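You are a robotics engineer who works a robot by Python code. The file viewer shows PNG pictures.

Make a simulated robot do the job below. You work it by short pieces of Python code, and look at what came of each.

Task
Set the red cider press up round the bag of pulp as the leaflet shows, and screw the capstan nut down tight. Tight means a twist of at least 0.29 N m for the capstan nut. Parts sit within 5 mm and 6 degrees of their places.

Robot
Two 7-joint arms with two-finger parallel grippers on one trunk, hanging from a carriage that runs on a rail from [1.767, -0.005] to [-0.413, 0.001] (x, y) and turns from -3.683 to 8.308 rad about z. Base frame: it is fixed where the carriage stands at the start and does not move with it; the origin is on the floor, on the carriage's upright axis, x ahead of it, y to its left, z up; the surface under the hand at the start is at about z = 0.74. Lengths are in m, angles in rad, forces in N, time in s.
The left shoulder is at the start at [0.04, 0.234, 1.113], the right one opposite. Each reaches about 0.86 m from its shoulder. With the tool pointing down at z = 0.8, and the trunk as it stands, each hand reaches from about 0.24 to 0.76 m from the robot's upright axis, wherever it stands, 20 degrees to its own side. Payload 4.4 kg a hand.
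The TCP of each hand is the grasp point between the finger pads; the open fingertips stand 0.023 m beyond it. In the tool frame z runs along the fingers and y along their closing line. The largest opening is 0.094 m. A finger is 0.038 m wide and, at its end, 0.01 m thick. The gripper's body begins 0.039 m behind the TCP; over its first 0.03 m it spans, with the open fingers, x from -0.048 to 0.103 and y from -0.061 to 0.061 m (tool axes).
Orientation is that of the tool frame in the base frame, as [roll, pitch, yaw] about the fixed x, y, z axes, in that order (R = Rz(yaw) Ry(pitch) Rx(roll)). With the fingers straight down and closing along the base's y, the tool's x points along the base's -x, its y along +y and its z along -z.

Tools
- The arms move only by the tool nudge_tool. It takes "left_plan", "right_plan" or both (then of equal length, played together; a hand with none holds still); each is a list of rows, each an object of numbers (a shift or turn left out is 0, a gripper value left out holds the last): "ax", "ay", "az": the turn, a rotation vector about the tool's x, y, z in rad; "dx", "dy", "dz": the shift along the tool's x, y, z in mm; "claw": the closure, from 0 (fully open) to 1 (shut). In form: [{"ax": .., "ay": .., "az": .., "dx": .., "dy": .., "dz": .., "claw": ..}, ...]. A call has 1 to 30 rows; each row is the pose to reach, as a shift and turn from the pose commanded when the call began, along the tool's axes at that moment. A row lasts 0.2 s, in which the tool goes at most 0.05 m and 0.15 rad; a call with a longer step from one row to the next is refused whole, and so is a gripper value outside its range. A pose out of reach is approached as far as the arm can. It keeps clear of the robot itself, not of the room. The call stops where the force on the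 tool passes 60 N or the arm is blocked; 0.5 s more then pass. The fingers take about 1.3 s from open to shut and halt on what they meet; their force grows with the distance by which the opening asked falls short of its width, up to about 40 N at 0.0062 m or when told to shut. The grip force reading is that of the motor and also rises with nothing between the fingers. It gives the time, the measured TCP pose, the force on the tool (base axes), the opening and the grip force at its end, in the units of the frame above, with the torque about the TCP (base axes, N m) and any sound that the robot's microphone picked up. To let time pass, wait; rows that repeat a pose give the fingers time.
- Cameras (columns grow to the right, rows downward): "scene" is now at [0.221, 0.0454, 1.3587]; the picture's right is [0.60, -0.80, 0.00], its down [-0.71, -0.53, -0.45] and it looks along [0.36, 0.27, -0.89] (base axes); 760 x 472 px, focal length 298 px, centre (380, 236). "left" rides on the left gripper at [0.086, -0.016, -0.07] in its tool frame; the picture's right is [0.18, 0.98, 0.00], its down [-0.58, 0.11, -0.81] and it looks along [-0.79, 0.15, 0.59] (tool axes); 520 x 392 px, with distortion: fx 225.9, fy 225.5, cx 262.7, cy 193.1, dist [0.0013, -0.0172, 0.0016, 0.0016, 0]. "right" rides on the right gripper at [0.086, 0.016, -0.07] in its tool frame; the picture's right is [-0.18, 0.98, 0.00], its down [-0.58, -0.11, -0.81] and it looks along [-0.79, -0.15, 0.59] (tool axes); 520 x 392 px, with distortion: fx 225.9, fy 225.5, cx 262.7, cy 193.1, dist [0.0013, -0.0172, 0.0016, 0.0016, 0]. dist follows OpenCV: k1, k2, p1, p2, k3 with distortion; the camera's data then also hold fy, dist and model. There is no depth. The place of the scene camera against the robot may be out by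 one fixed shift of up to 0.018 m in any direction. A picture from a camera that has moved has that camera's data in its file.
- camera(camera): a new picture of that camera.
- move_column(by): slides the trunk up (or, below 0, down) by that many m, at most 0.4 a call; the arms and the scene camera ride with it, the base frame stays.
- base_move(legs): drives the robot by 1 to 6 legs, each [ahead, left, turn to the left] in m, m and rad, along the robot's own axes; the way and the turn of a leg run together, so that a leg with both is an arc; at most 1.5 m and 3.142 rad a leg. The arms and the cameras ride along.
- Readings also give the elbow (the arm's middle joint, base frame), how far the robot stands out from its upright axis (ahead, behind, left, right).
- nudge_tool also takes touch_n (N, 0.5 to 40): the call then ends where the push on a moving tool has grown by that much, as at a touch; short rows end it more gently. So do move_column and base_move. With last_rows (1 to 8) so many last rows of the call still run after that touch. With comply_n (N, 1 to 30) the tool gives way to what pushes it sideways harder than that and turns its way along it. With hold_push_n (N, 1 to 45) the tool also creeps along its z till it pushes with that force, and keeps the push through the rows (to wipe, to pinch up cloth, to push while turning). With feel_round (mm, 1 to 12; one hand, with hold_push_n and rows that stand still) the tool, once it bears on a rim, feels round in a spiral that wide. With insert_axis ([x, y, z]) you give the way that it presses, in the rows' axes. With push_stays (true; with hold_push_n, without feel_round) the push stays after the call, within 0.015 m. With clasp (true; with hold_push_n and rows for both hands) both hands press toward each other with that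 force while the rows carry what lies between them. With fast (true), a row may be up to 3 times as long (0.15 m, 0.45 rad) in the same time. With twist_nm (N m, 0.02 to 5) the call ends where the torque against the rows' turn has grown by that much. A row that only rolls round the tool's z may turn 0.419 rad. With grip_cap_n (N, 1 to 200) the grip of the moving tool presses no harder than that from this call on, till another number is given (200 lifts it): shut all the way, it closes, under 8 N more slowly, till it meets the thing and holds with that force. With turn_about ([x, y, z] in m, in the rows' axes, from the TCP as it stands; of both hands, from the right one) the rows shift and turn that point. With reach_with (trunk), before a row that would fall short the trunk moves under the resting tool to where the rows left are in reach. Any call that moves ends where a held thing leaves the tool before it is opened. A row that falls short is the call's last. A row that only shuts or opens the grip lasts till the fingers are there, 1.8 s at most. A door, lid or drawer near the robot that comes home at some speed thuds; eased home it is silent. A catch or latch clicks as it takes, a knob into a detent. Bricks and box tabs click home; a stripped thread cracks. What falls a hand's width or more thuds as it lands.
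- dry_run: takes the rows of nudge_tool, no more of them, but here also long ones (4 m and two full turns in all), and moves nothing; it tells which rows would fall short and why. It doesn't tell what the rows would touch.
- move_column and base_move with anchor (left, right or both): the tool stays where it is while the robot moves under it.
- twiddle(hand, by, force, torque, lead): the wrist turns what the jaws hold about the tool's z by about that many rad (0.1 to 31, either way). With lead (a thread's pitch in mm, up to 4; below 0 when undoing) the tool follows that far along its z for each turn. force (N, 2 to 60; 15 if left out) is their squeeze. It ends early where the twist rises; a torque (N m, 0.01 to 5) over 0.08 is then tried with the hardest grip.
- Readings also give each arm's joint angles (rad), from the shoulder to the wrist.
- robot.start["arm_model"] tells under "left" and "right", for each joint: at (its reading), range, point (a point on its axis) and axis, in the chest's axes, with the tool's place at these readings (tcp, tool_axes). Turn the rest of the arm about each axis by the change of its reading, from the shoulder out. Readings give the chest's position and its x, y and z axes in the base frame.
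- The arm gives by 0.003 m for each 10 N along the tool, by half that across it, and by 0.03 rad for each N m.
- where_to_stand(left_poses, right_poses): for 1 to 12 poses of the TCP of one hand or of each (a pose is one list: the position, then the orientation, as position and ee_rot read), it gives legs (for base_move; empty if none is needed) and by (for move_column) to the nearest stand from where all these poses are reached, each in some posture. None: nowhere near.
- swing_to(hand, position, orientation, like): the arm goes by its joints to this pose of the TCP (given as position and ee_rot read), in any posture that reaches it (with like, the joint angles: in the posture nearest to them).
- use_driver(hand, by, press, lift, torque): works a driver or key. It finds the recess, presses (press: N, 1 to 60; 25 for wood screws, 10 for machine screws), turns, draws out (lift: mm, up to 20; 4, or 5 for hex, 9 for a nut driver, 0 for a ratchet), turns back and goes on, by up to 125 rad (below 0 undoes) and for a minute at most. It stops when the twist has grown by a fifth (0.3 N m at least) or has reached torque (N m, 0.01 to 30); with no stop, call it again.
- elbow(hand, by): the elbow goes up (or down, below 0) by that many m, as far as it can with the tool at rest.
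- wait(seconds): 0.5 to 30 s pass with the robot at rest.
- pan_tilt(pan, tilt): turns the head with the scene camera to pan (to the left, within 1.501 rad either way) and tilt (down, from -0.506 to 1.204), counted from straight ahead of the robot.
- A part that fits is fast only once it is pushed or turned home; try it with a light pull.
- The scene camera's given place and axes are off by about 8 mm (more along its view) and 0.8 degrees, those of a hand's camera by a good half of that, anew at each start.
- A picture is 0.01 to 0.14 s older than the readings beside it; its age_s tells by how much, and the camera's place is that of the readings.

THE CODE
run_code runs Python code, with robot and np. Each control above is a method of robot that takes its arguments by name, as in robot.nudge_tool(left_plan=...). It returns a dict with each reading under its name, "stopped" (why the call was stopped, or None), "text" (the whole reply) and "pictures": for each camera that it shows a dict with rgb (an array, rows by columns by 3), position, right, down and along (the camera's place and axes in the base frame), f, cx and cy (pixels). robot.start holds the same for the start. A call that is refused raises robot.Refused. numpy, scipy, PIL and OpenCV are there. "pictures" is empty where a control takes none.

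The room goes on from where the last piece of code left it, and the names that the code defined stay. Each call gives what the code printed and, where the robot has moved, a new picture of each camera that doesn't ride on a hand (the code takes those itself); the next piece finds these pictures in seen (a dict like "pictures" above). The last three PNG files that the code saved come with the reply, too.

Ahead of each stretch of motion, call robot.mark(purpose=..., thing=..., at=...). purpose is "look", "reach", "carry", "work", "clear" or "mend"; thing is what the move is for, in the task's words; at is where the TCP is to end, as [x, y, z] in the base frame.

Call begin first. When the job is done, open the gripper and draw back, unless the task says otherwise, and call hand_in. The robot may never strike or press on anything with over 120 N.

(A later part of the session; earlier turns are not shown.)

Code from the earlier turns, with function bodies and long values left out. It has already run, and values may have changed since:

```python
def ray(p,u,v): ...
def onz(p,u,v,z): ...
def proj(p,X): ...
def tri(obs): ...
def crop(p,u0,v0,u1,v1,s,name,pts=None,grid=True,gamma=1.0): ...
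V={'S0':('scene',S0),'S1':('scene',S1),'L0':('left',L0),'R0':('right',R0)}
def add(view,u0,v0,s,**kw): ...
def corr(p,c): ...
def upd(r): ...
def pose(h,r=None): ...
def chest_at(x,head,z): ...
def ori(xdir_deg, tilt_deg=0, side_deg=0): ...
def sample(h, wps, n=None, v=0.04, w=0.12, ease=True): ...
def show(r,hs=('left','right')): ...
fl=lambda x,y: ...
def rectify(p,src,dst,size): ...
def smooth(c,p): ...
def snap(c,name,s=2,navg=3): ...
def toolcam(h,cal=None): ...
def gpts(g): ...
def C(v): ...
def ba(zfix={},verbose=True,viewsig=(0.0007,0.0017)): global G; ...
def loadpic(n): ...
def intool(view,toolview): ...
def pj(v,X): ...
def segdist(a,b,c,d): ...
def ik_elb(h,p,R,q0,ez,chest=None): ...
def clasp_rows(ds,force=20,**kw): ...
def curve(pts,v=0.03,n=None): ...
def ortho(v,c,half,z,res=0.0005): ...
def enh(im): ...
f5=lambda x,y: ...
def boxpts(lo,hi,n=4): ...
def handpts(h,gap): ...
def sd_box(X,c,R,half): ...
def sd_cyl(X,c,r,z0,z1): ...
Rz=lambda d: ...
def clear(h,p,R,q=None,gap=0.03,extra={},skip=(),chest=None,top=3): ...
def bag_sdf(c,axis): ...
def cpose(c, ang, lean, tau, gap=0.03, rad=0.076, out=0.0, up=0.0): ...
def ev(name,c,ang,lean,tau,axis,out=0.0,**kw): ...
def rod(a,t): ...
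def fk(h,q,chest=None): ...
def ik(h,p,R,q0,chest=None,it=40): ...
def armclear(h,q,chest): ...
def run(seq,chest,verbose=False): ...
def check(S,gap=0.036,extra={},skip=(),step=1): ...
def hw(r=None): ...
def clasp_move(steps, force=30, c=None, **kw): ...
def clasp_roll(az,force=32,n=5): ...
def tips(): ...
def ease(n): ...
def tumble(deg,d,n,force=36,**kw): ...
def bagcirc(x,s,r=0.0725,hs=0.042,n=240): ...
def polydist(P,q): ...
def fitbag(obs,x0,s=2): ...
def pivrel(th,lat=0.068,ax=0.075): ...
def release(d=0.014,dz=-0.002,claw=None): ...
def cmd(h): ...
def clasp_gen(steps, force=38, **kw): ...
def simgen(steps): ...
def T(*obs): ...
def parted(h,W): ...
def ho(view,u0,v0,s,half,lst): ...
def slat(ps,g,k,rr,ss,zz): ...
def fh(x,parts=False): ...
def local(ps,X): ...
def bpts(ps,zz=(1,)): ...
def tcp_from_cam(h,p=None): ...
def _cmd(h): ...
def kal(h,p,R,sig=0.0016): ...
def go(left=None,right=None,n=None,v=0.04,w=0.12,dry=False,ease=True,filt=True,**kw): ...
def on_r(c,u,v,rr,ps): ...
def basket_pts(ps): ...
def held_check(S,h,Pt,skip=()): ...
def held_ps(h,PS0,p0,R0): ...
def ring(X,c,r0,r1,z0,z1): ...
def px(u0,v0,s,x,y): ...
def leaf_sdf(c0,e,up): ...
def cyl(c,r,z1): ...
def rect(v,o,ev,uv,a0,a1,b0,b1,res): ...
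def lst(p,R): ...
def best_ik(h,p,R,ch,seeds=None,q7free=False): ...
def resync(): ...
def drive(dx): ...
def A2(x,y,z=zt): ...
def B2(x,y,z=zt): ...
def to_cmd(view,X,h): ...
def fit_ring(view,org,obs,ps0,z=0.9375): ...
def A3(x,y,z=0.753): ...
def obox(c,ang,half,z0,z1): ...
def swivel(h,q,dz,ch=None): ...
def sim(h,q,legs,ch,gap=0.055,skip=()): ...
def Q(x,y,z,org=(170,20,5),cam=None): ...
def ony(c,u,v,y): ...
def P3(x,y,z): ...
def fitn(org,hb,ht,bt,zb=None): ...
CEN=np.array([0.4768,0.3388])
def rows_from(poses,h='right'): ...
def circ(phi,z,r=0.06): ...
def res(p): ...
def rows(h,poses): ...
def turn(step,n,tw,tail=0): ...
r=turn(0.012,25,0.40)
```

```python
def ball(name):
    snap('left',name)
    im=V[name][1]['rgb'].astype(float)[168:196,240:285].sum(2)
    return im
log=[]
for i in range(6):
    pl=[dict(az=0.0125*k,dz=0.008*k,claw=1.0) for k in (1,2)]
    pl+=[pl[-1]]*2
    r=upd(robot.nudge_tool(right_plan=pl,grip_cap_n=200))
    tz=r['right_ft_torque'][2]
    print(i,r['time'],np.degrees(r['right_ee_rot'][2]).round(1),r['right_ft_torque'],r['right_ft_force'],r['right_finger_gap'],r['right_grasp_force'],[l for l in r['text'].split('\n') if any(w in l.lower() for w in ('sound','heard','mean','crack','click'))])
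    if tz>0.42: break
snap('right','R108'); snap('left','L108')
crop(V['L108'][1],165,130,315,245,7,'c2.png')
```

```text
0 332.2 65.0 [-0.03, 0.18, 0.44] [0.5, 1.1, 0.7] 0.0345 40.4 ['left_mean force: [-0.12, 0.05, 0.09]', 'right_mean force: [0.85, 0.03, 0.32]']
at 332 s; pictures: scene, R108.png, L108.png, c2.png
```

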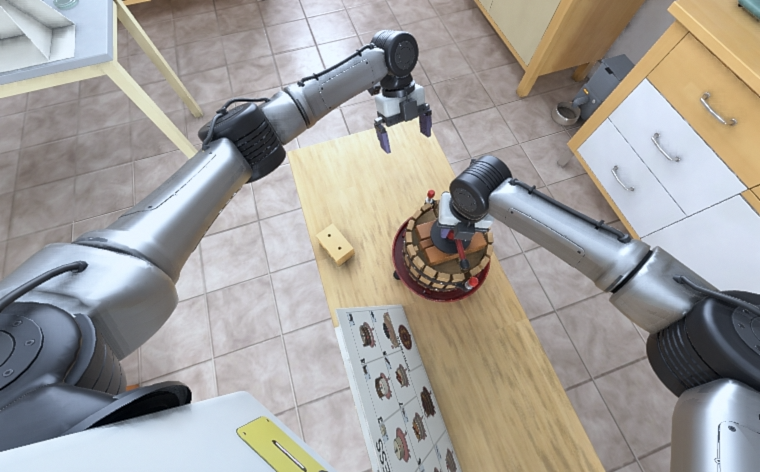

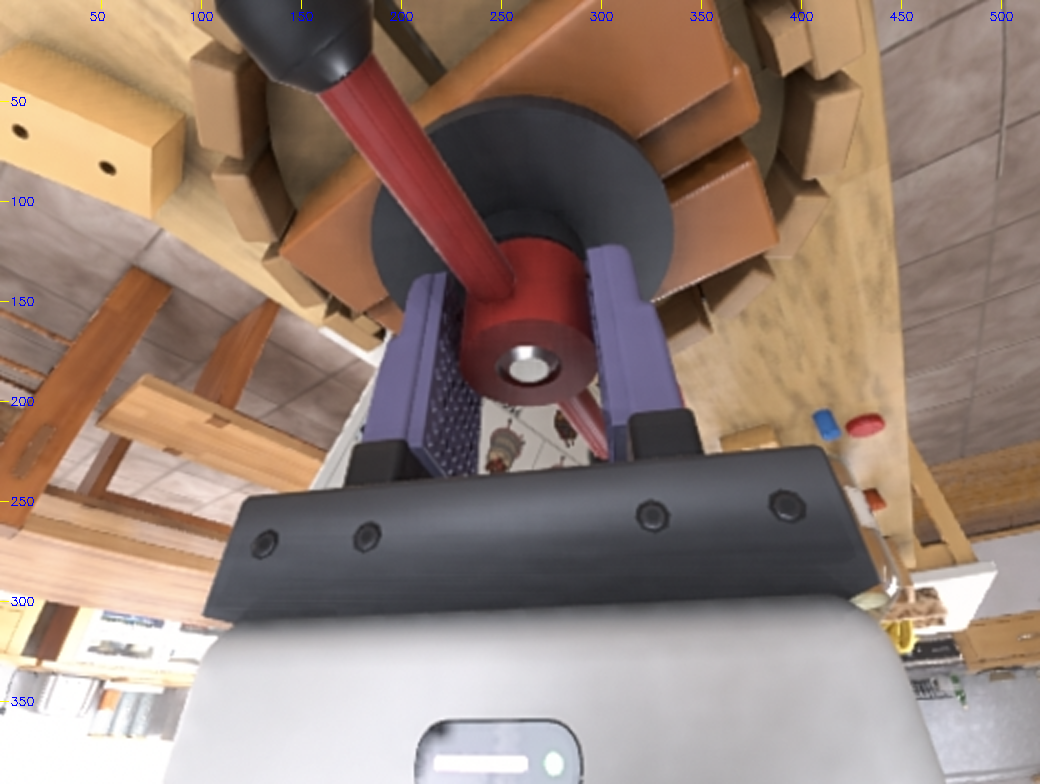

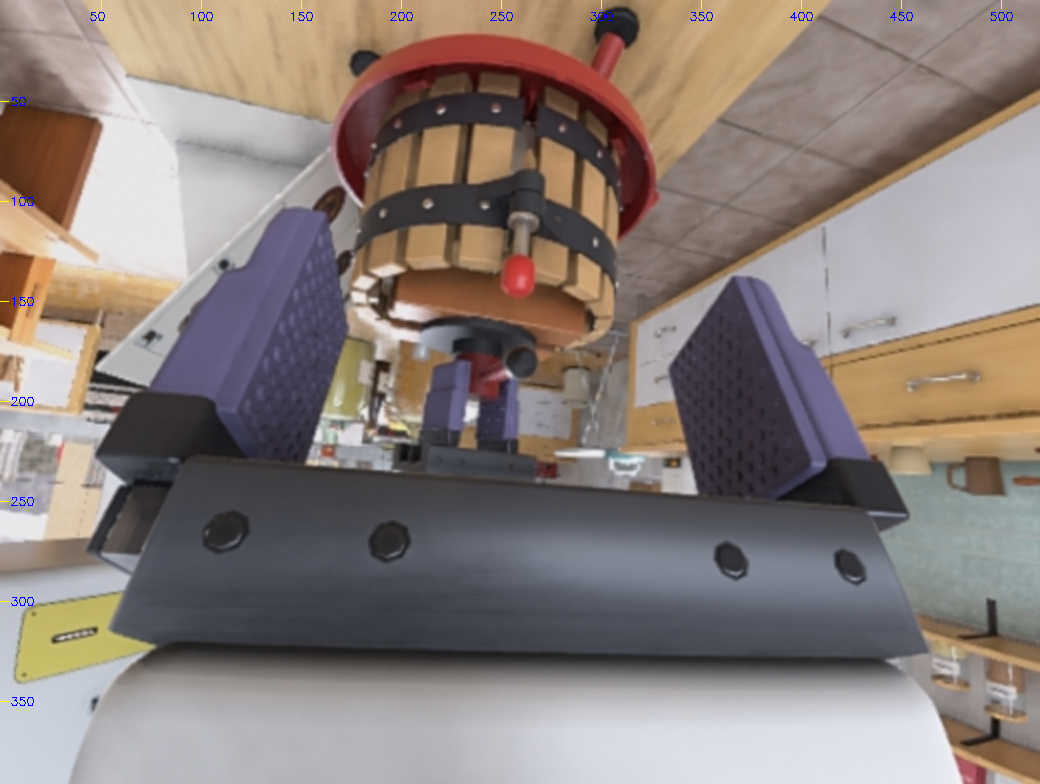

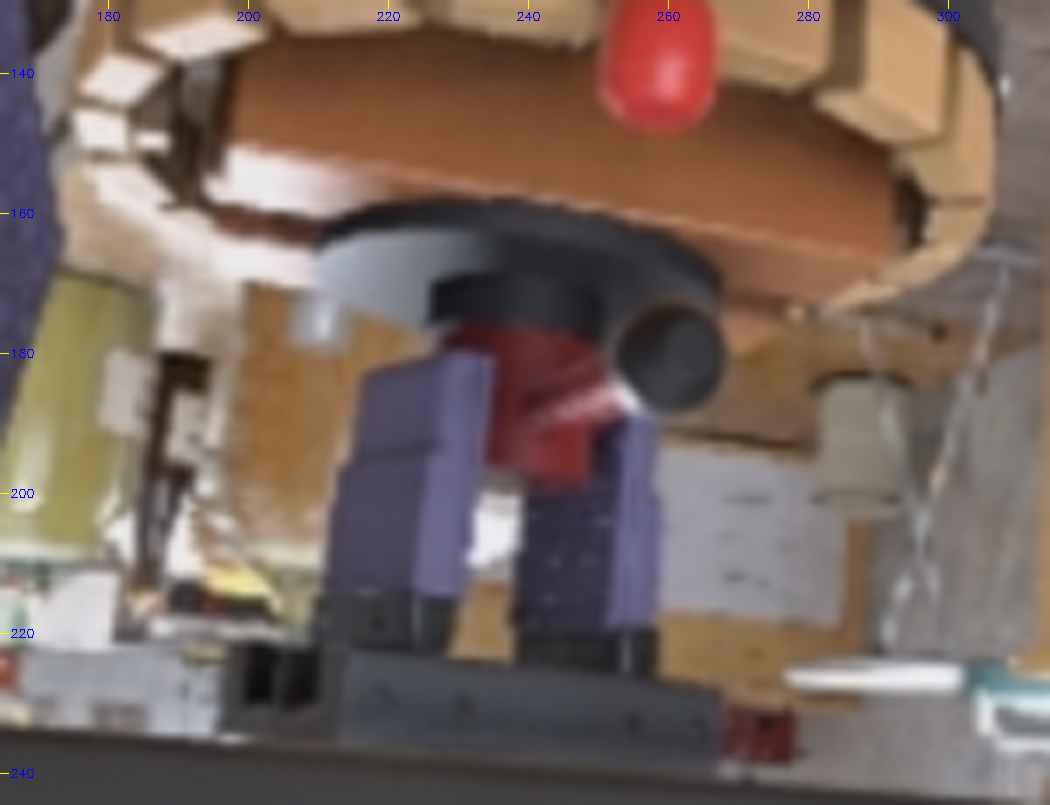

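```python
for i in range(3):
    r=upd(robot.wait(seconds=0.5)); print(r['time'],r['right_ft_torque'],r['right_ft_force'],np.degrees(r['right_ee_rot'][2]).round(2))
```

```text
332.7 [-0.11, 0.14, 0.38] [0.2, -0.5, 1.1] 64.86
333.2 [-0.02, -0.01, 0.31] [0.5, -0.4, 0.4] 64.86
333.7 [0.03, -0.17, 0.25] [0.2, 0.4, 0.7] 64.74
at 334 s; pictures: scene
```

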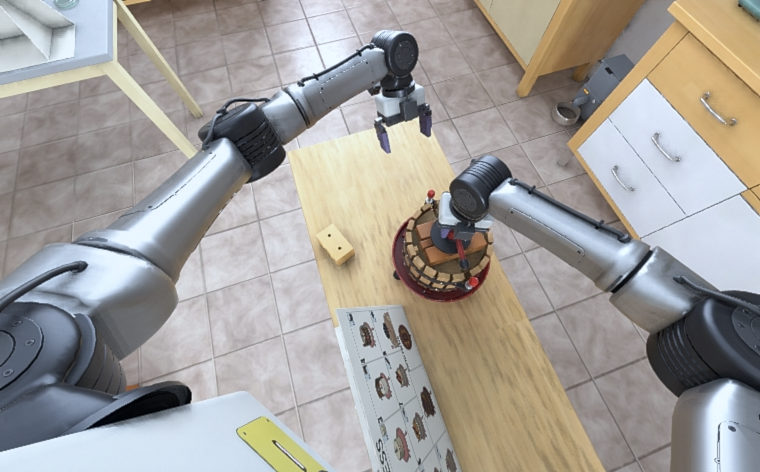

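```python
r=turn(0.025,16,0.33)
snap('right','R109'); snap('left','L109')
crop(V['L109'][1],165,130,315,245,7,'c2.png')
```

```text
t 335.0 stopped: stopped in row 4 (right hand): the torque grew by the amount asked; the commanded pose is now the measured one | chest [0.0994, -0.001, 1.3414] [0.1014, -0.0009, 0.633]
  right [0.4753 0.338  1.0047] xdir 61.1 z [ 0.     0.003 -1.   ] F [-0.5, 0.4, 0.2] T [0.04, -0.03, -0.05] gap 0.0345 40.3 
     q [1.36, 0.119, -1.787, 1.424, 1.391, -1.306, -2.224] elb [0.5714, 0.0375, 1.255]
   ["right joints allow a turn about the tool's z of: [5.76, -0.698]", 'stops so far: 1, the hardest at 86 N', 'stopped in row 4 (right hand): the torque grew by the amount asked; the commanded pose is now the measured one']
[]
at 335 s; pictures: scene, R109.png, L109.png, c2.png
```

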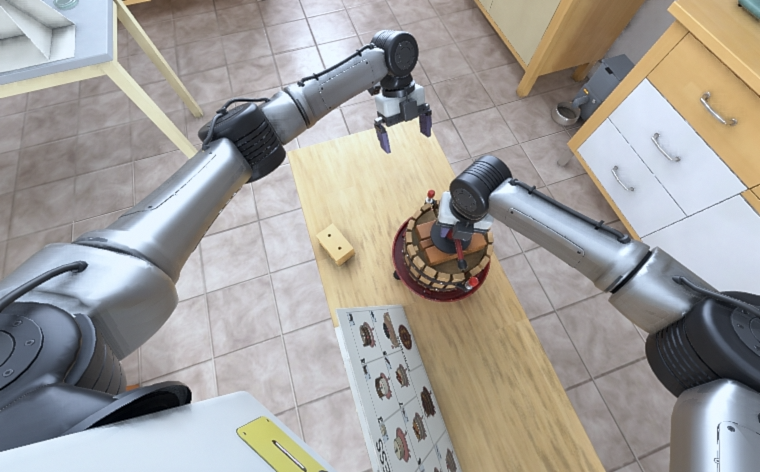

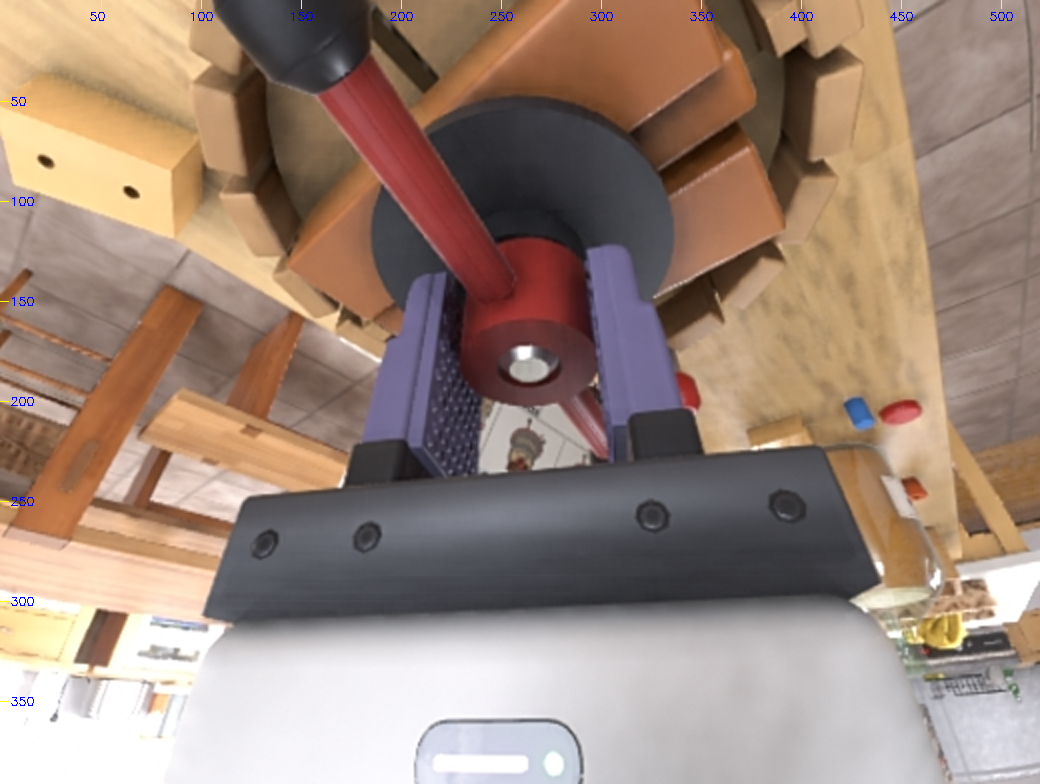

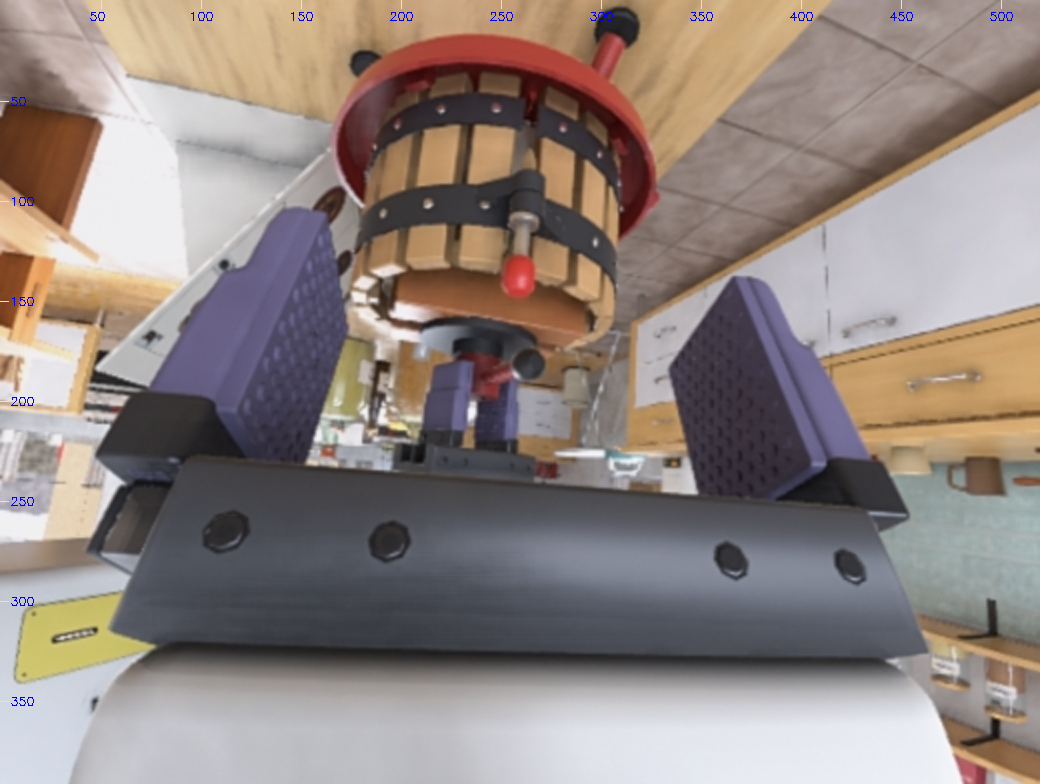

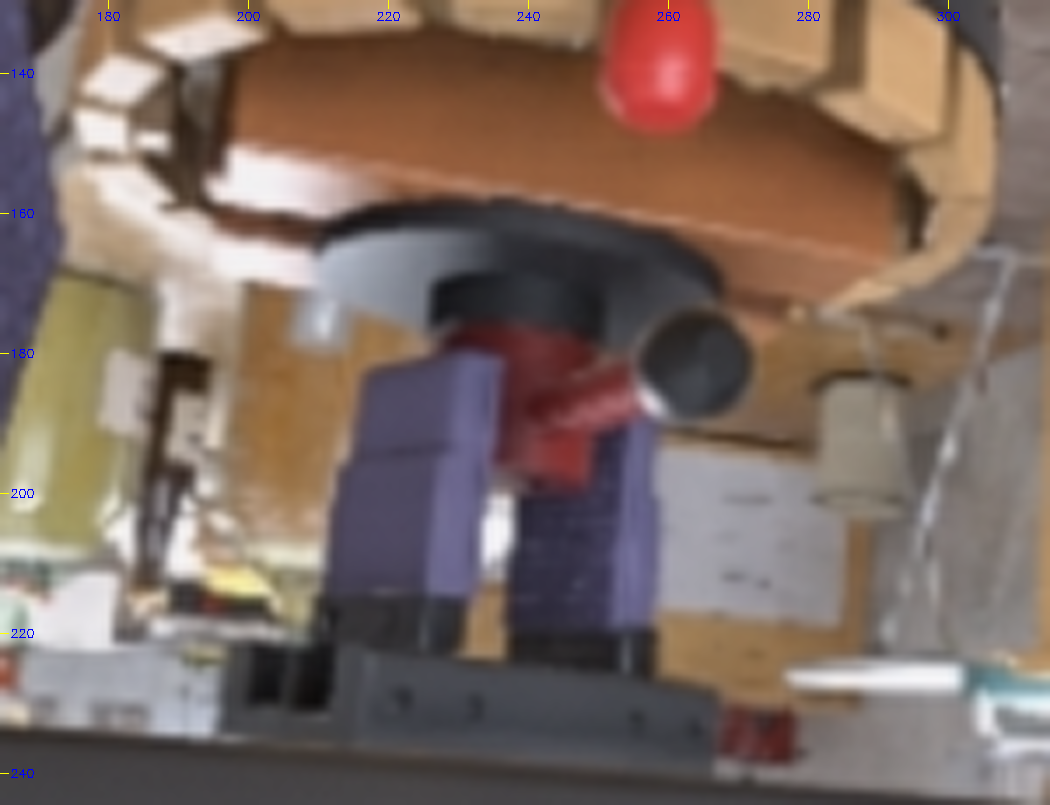

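```python
resync()
p0,R0=cmd('right')
robot.mark(purpose='clear',thing='capstan nut',at=[0.49,0.16,1.10])
r=go(right=[(p0,None,0.42)],n=1)
wp=[((p0[0],p0[1],1.055),R0,0.25),((0.478,0.31,1.085),R0,0.0),((0.485,0.23,1.10),R0,0.0),((0.49,0.16,1.10),R0,0.0)]
check({'right':sample('right',wp,40)},0.07)
r=go(right=wp,n=12)
snap('left','L110'); snap('scene','S110')
crop(V['S110'][1],385,180,505,310,8,'c2.png')
crop(V['L110'][1],155,0,340,220,5,'c3.png')
```

```text
t 335.9 stopped: None | chest [0.0995, -0.001, 1.3414] [0.1014, -0.0009, 0.633]
  right [0.4754 0.338  1.0046] xdir 61.7 z [-0.001  0.    -1.   ] F [-0.6, -0.2, 0.0] T [-0.01, -0.01, 0.02] gap 0.0548 0.1 
     q [1.36, 0.119, -1.787, 1.424, 1.391, -1.306, -2.231] elb [0.5714, 0.0375, 1.255]
   ["right joints allow a turn about the tool's z of: [5.76, -0.698]", 'stops so far: 1, the hardest at 86 N']
  est right [0.4767 0.338  1.0043] [-0.0001  0.0016 -1.    ]
right min [(0.027, 'fing', 'spindle', 0), (0.028, 'fing', 'washer', 0), (0.032, 'fing', 'b1', 0), (0.032, 'fing', 'b2', 0), (0.108, 'fing', 'pin2', 14)] limit margin 0.40 err 0.1 q [ 1.52  0.6  -1.75  2.11  1.42 -1.41 -2.05] elb [ 0.643  -0.1239  1.3184]
t 338.9 stopped: None | chest [0.0987, -0.0009, 1.344] [0.1014, -0.0009, 0.633]
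  right [0.4896 0.161  1.0995] xdir 61.1 z [ 0.002  0.003 -1.   ] F [0.0, 0.4, 0.6] T [-0.01, 0.0, -0.01] gap 0.0936 0.1 
     q [1.515, 0.595, -1.759, 2.11, 1.414, -1.405, -2.042] elb [0.6438, -0.1205, 1.3166]
   ["right joints allow a turn about the tool's z of: [5.061, -0.873]", 'stops so far: 1, the hardest at 86 N']
  est right [0.4903 0.1604 1.0998] [ 0.0013  0.0033 -1.    ]
at 339 s; pictures: scene, S110.png, c2.png, c3.png
```

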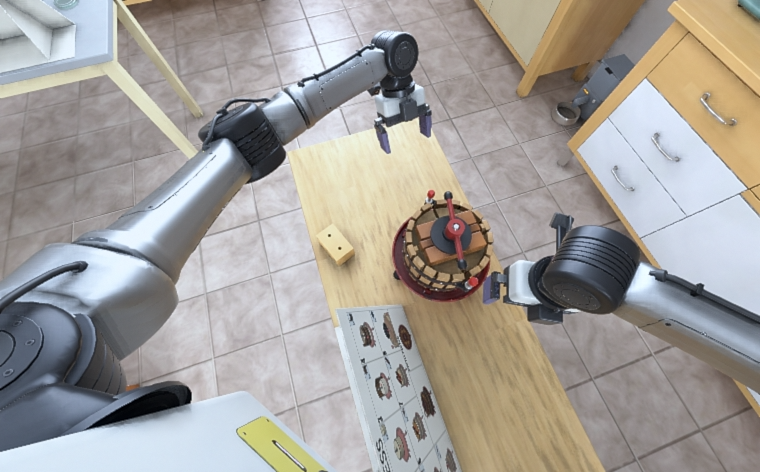

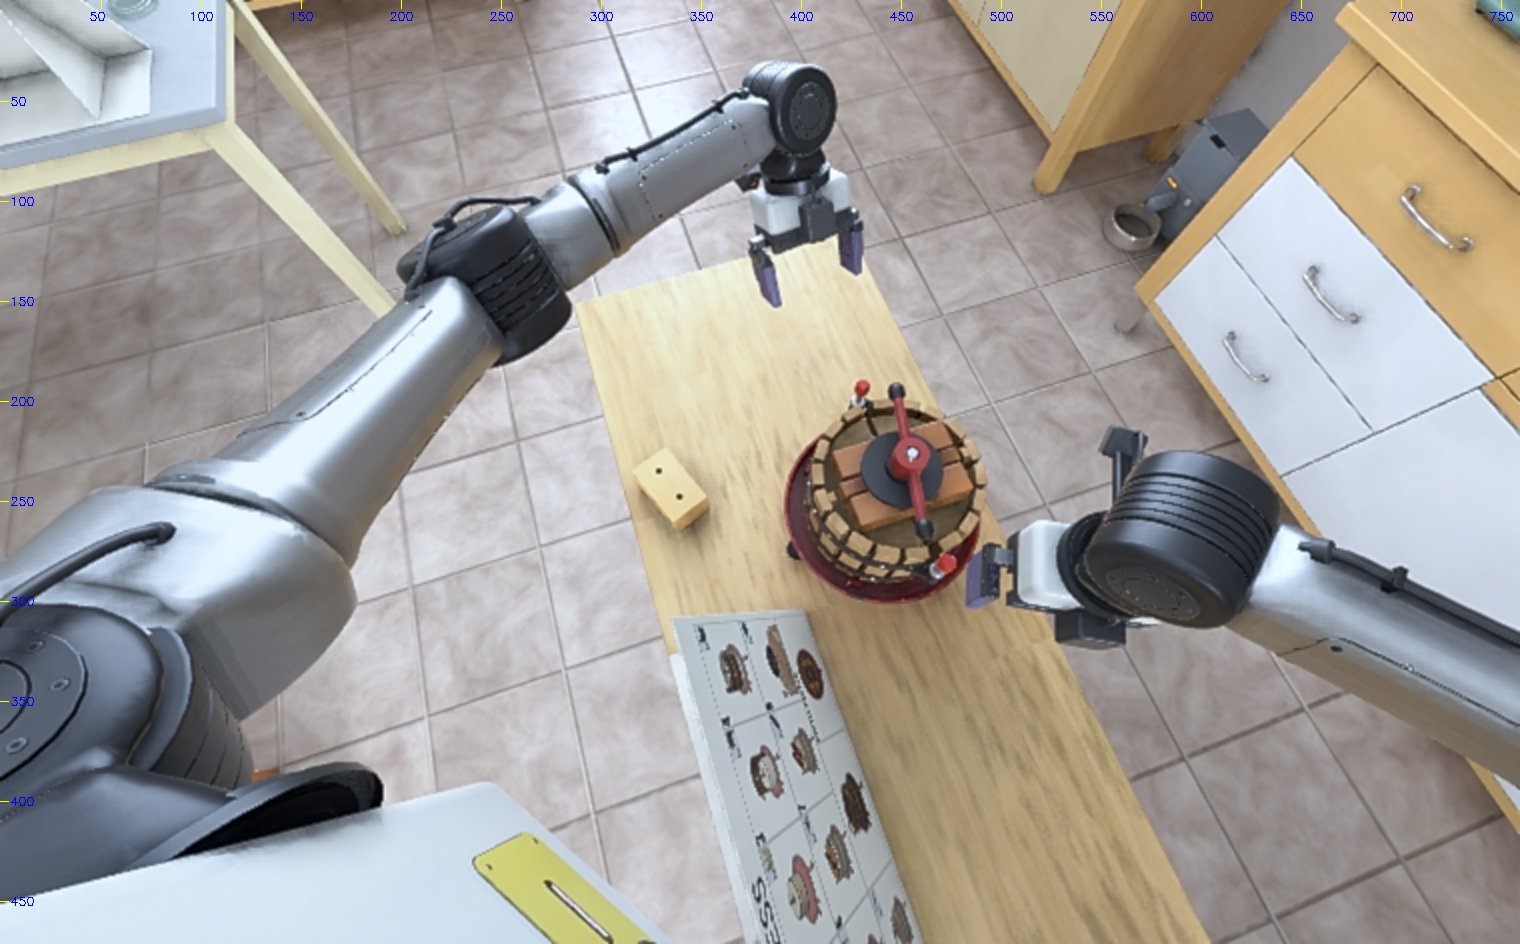

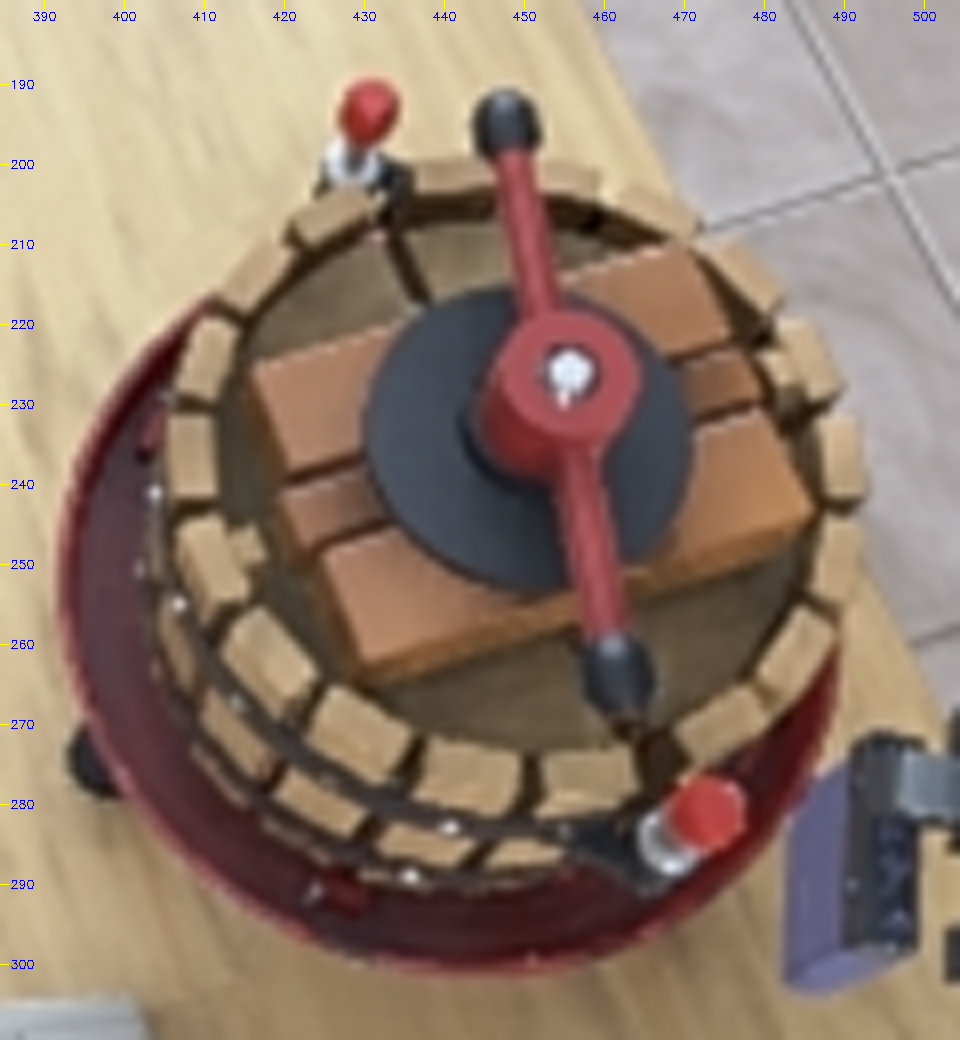

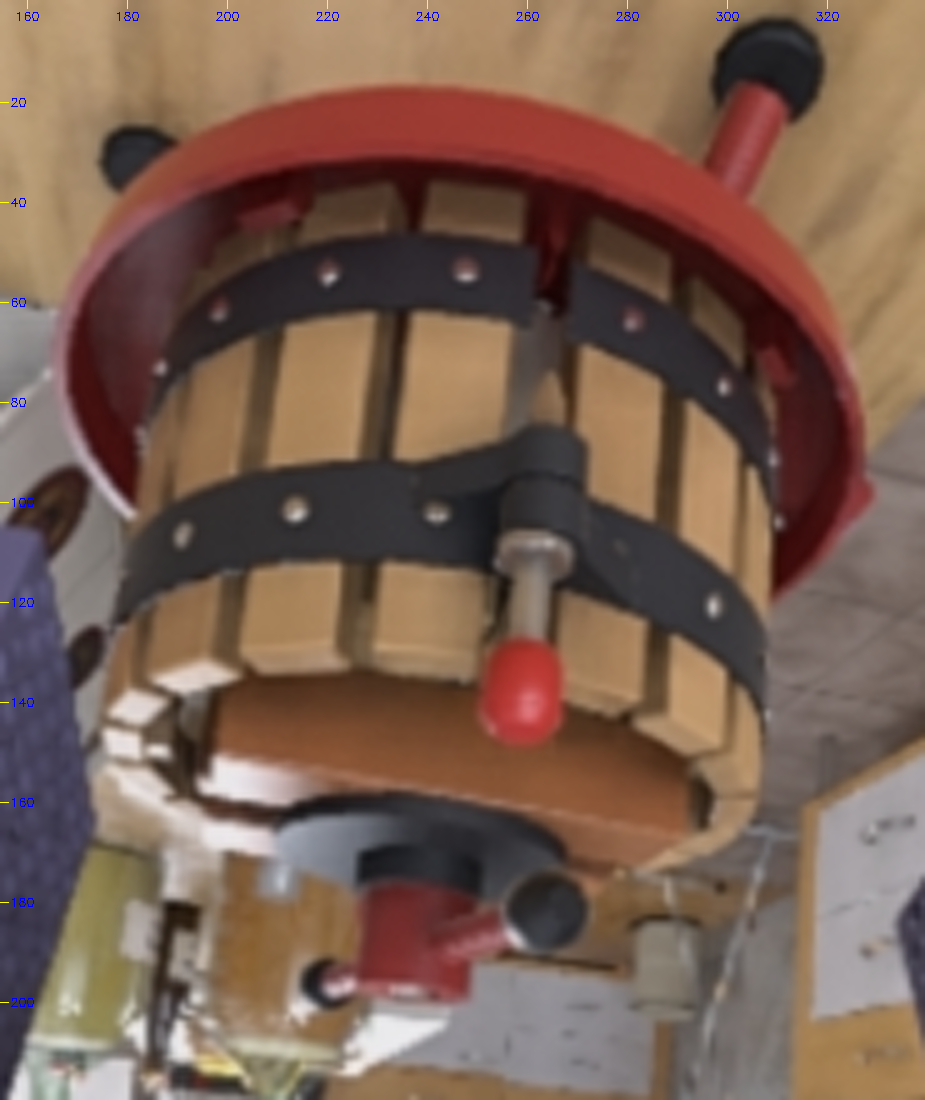

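```python
snap('right','R111')
crop(V['R102'][1],0,30,140,270,4,'c1.png')
```

```text
at 339 s; pictures: R111.png, c1.png
```

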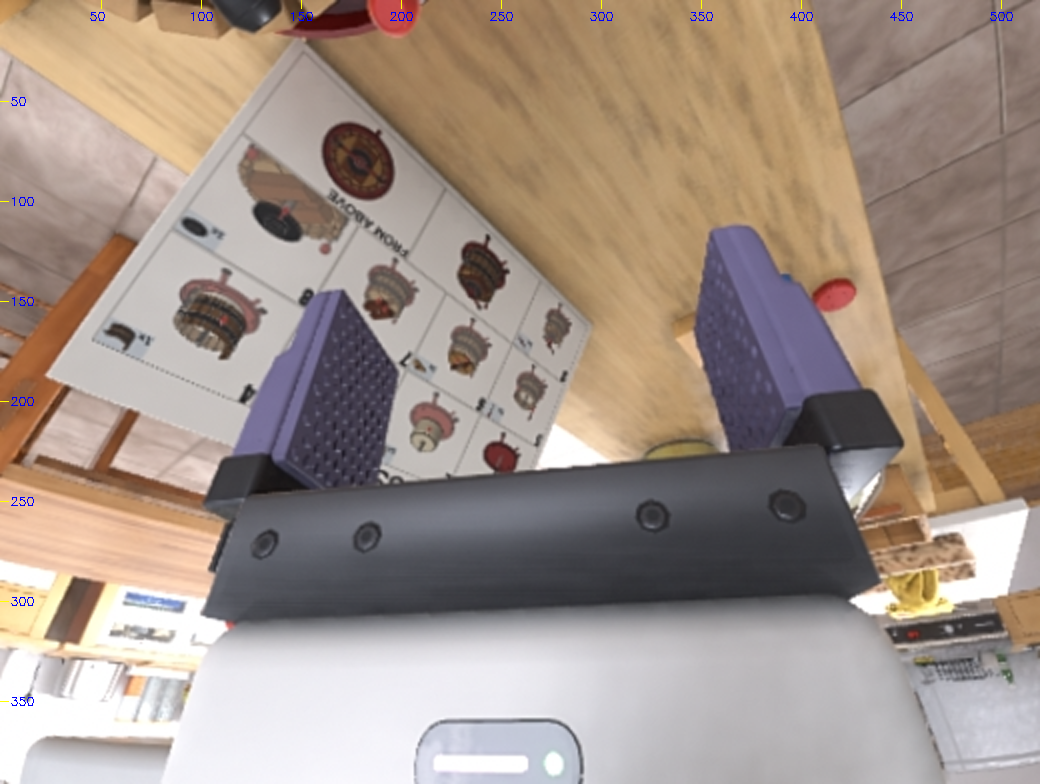

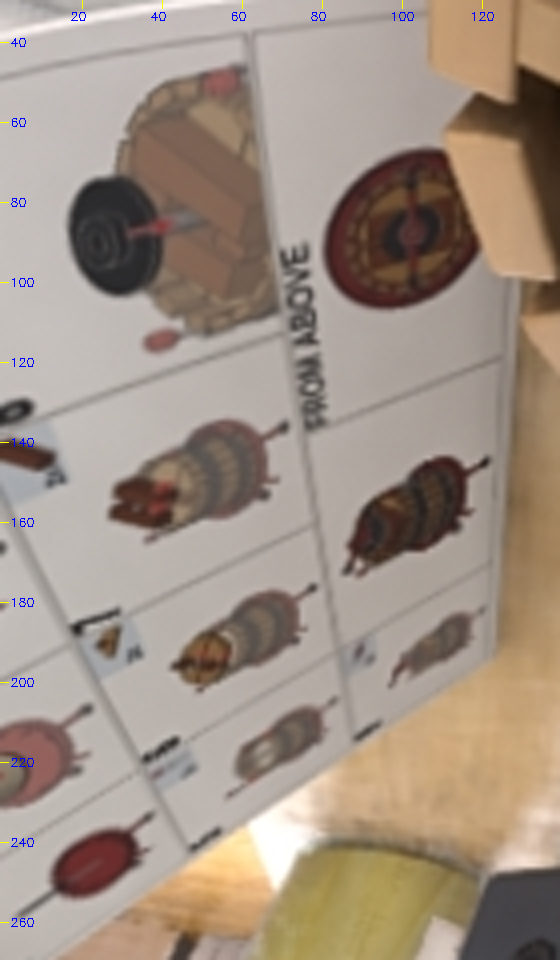

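Request:
hand_in()

```text
Handed in.
```

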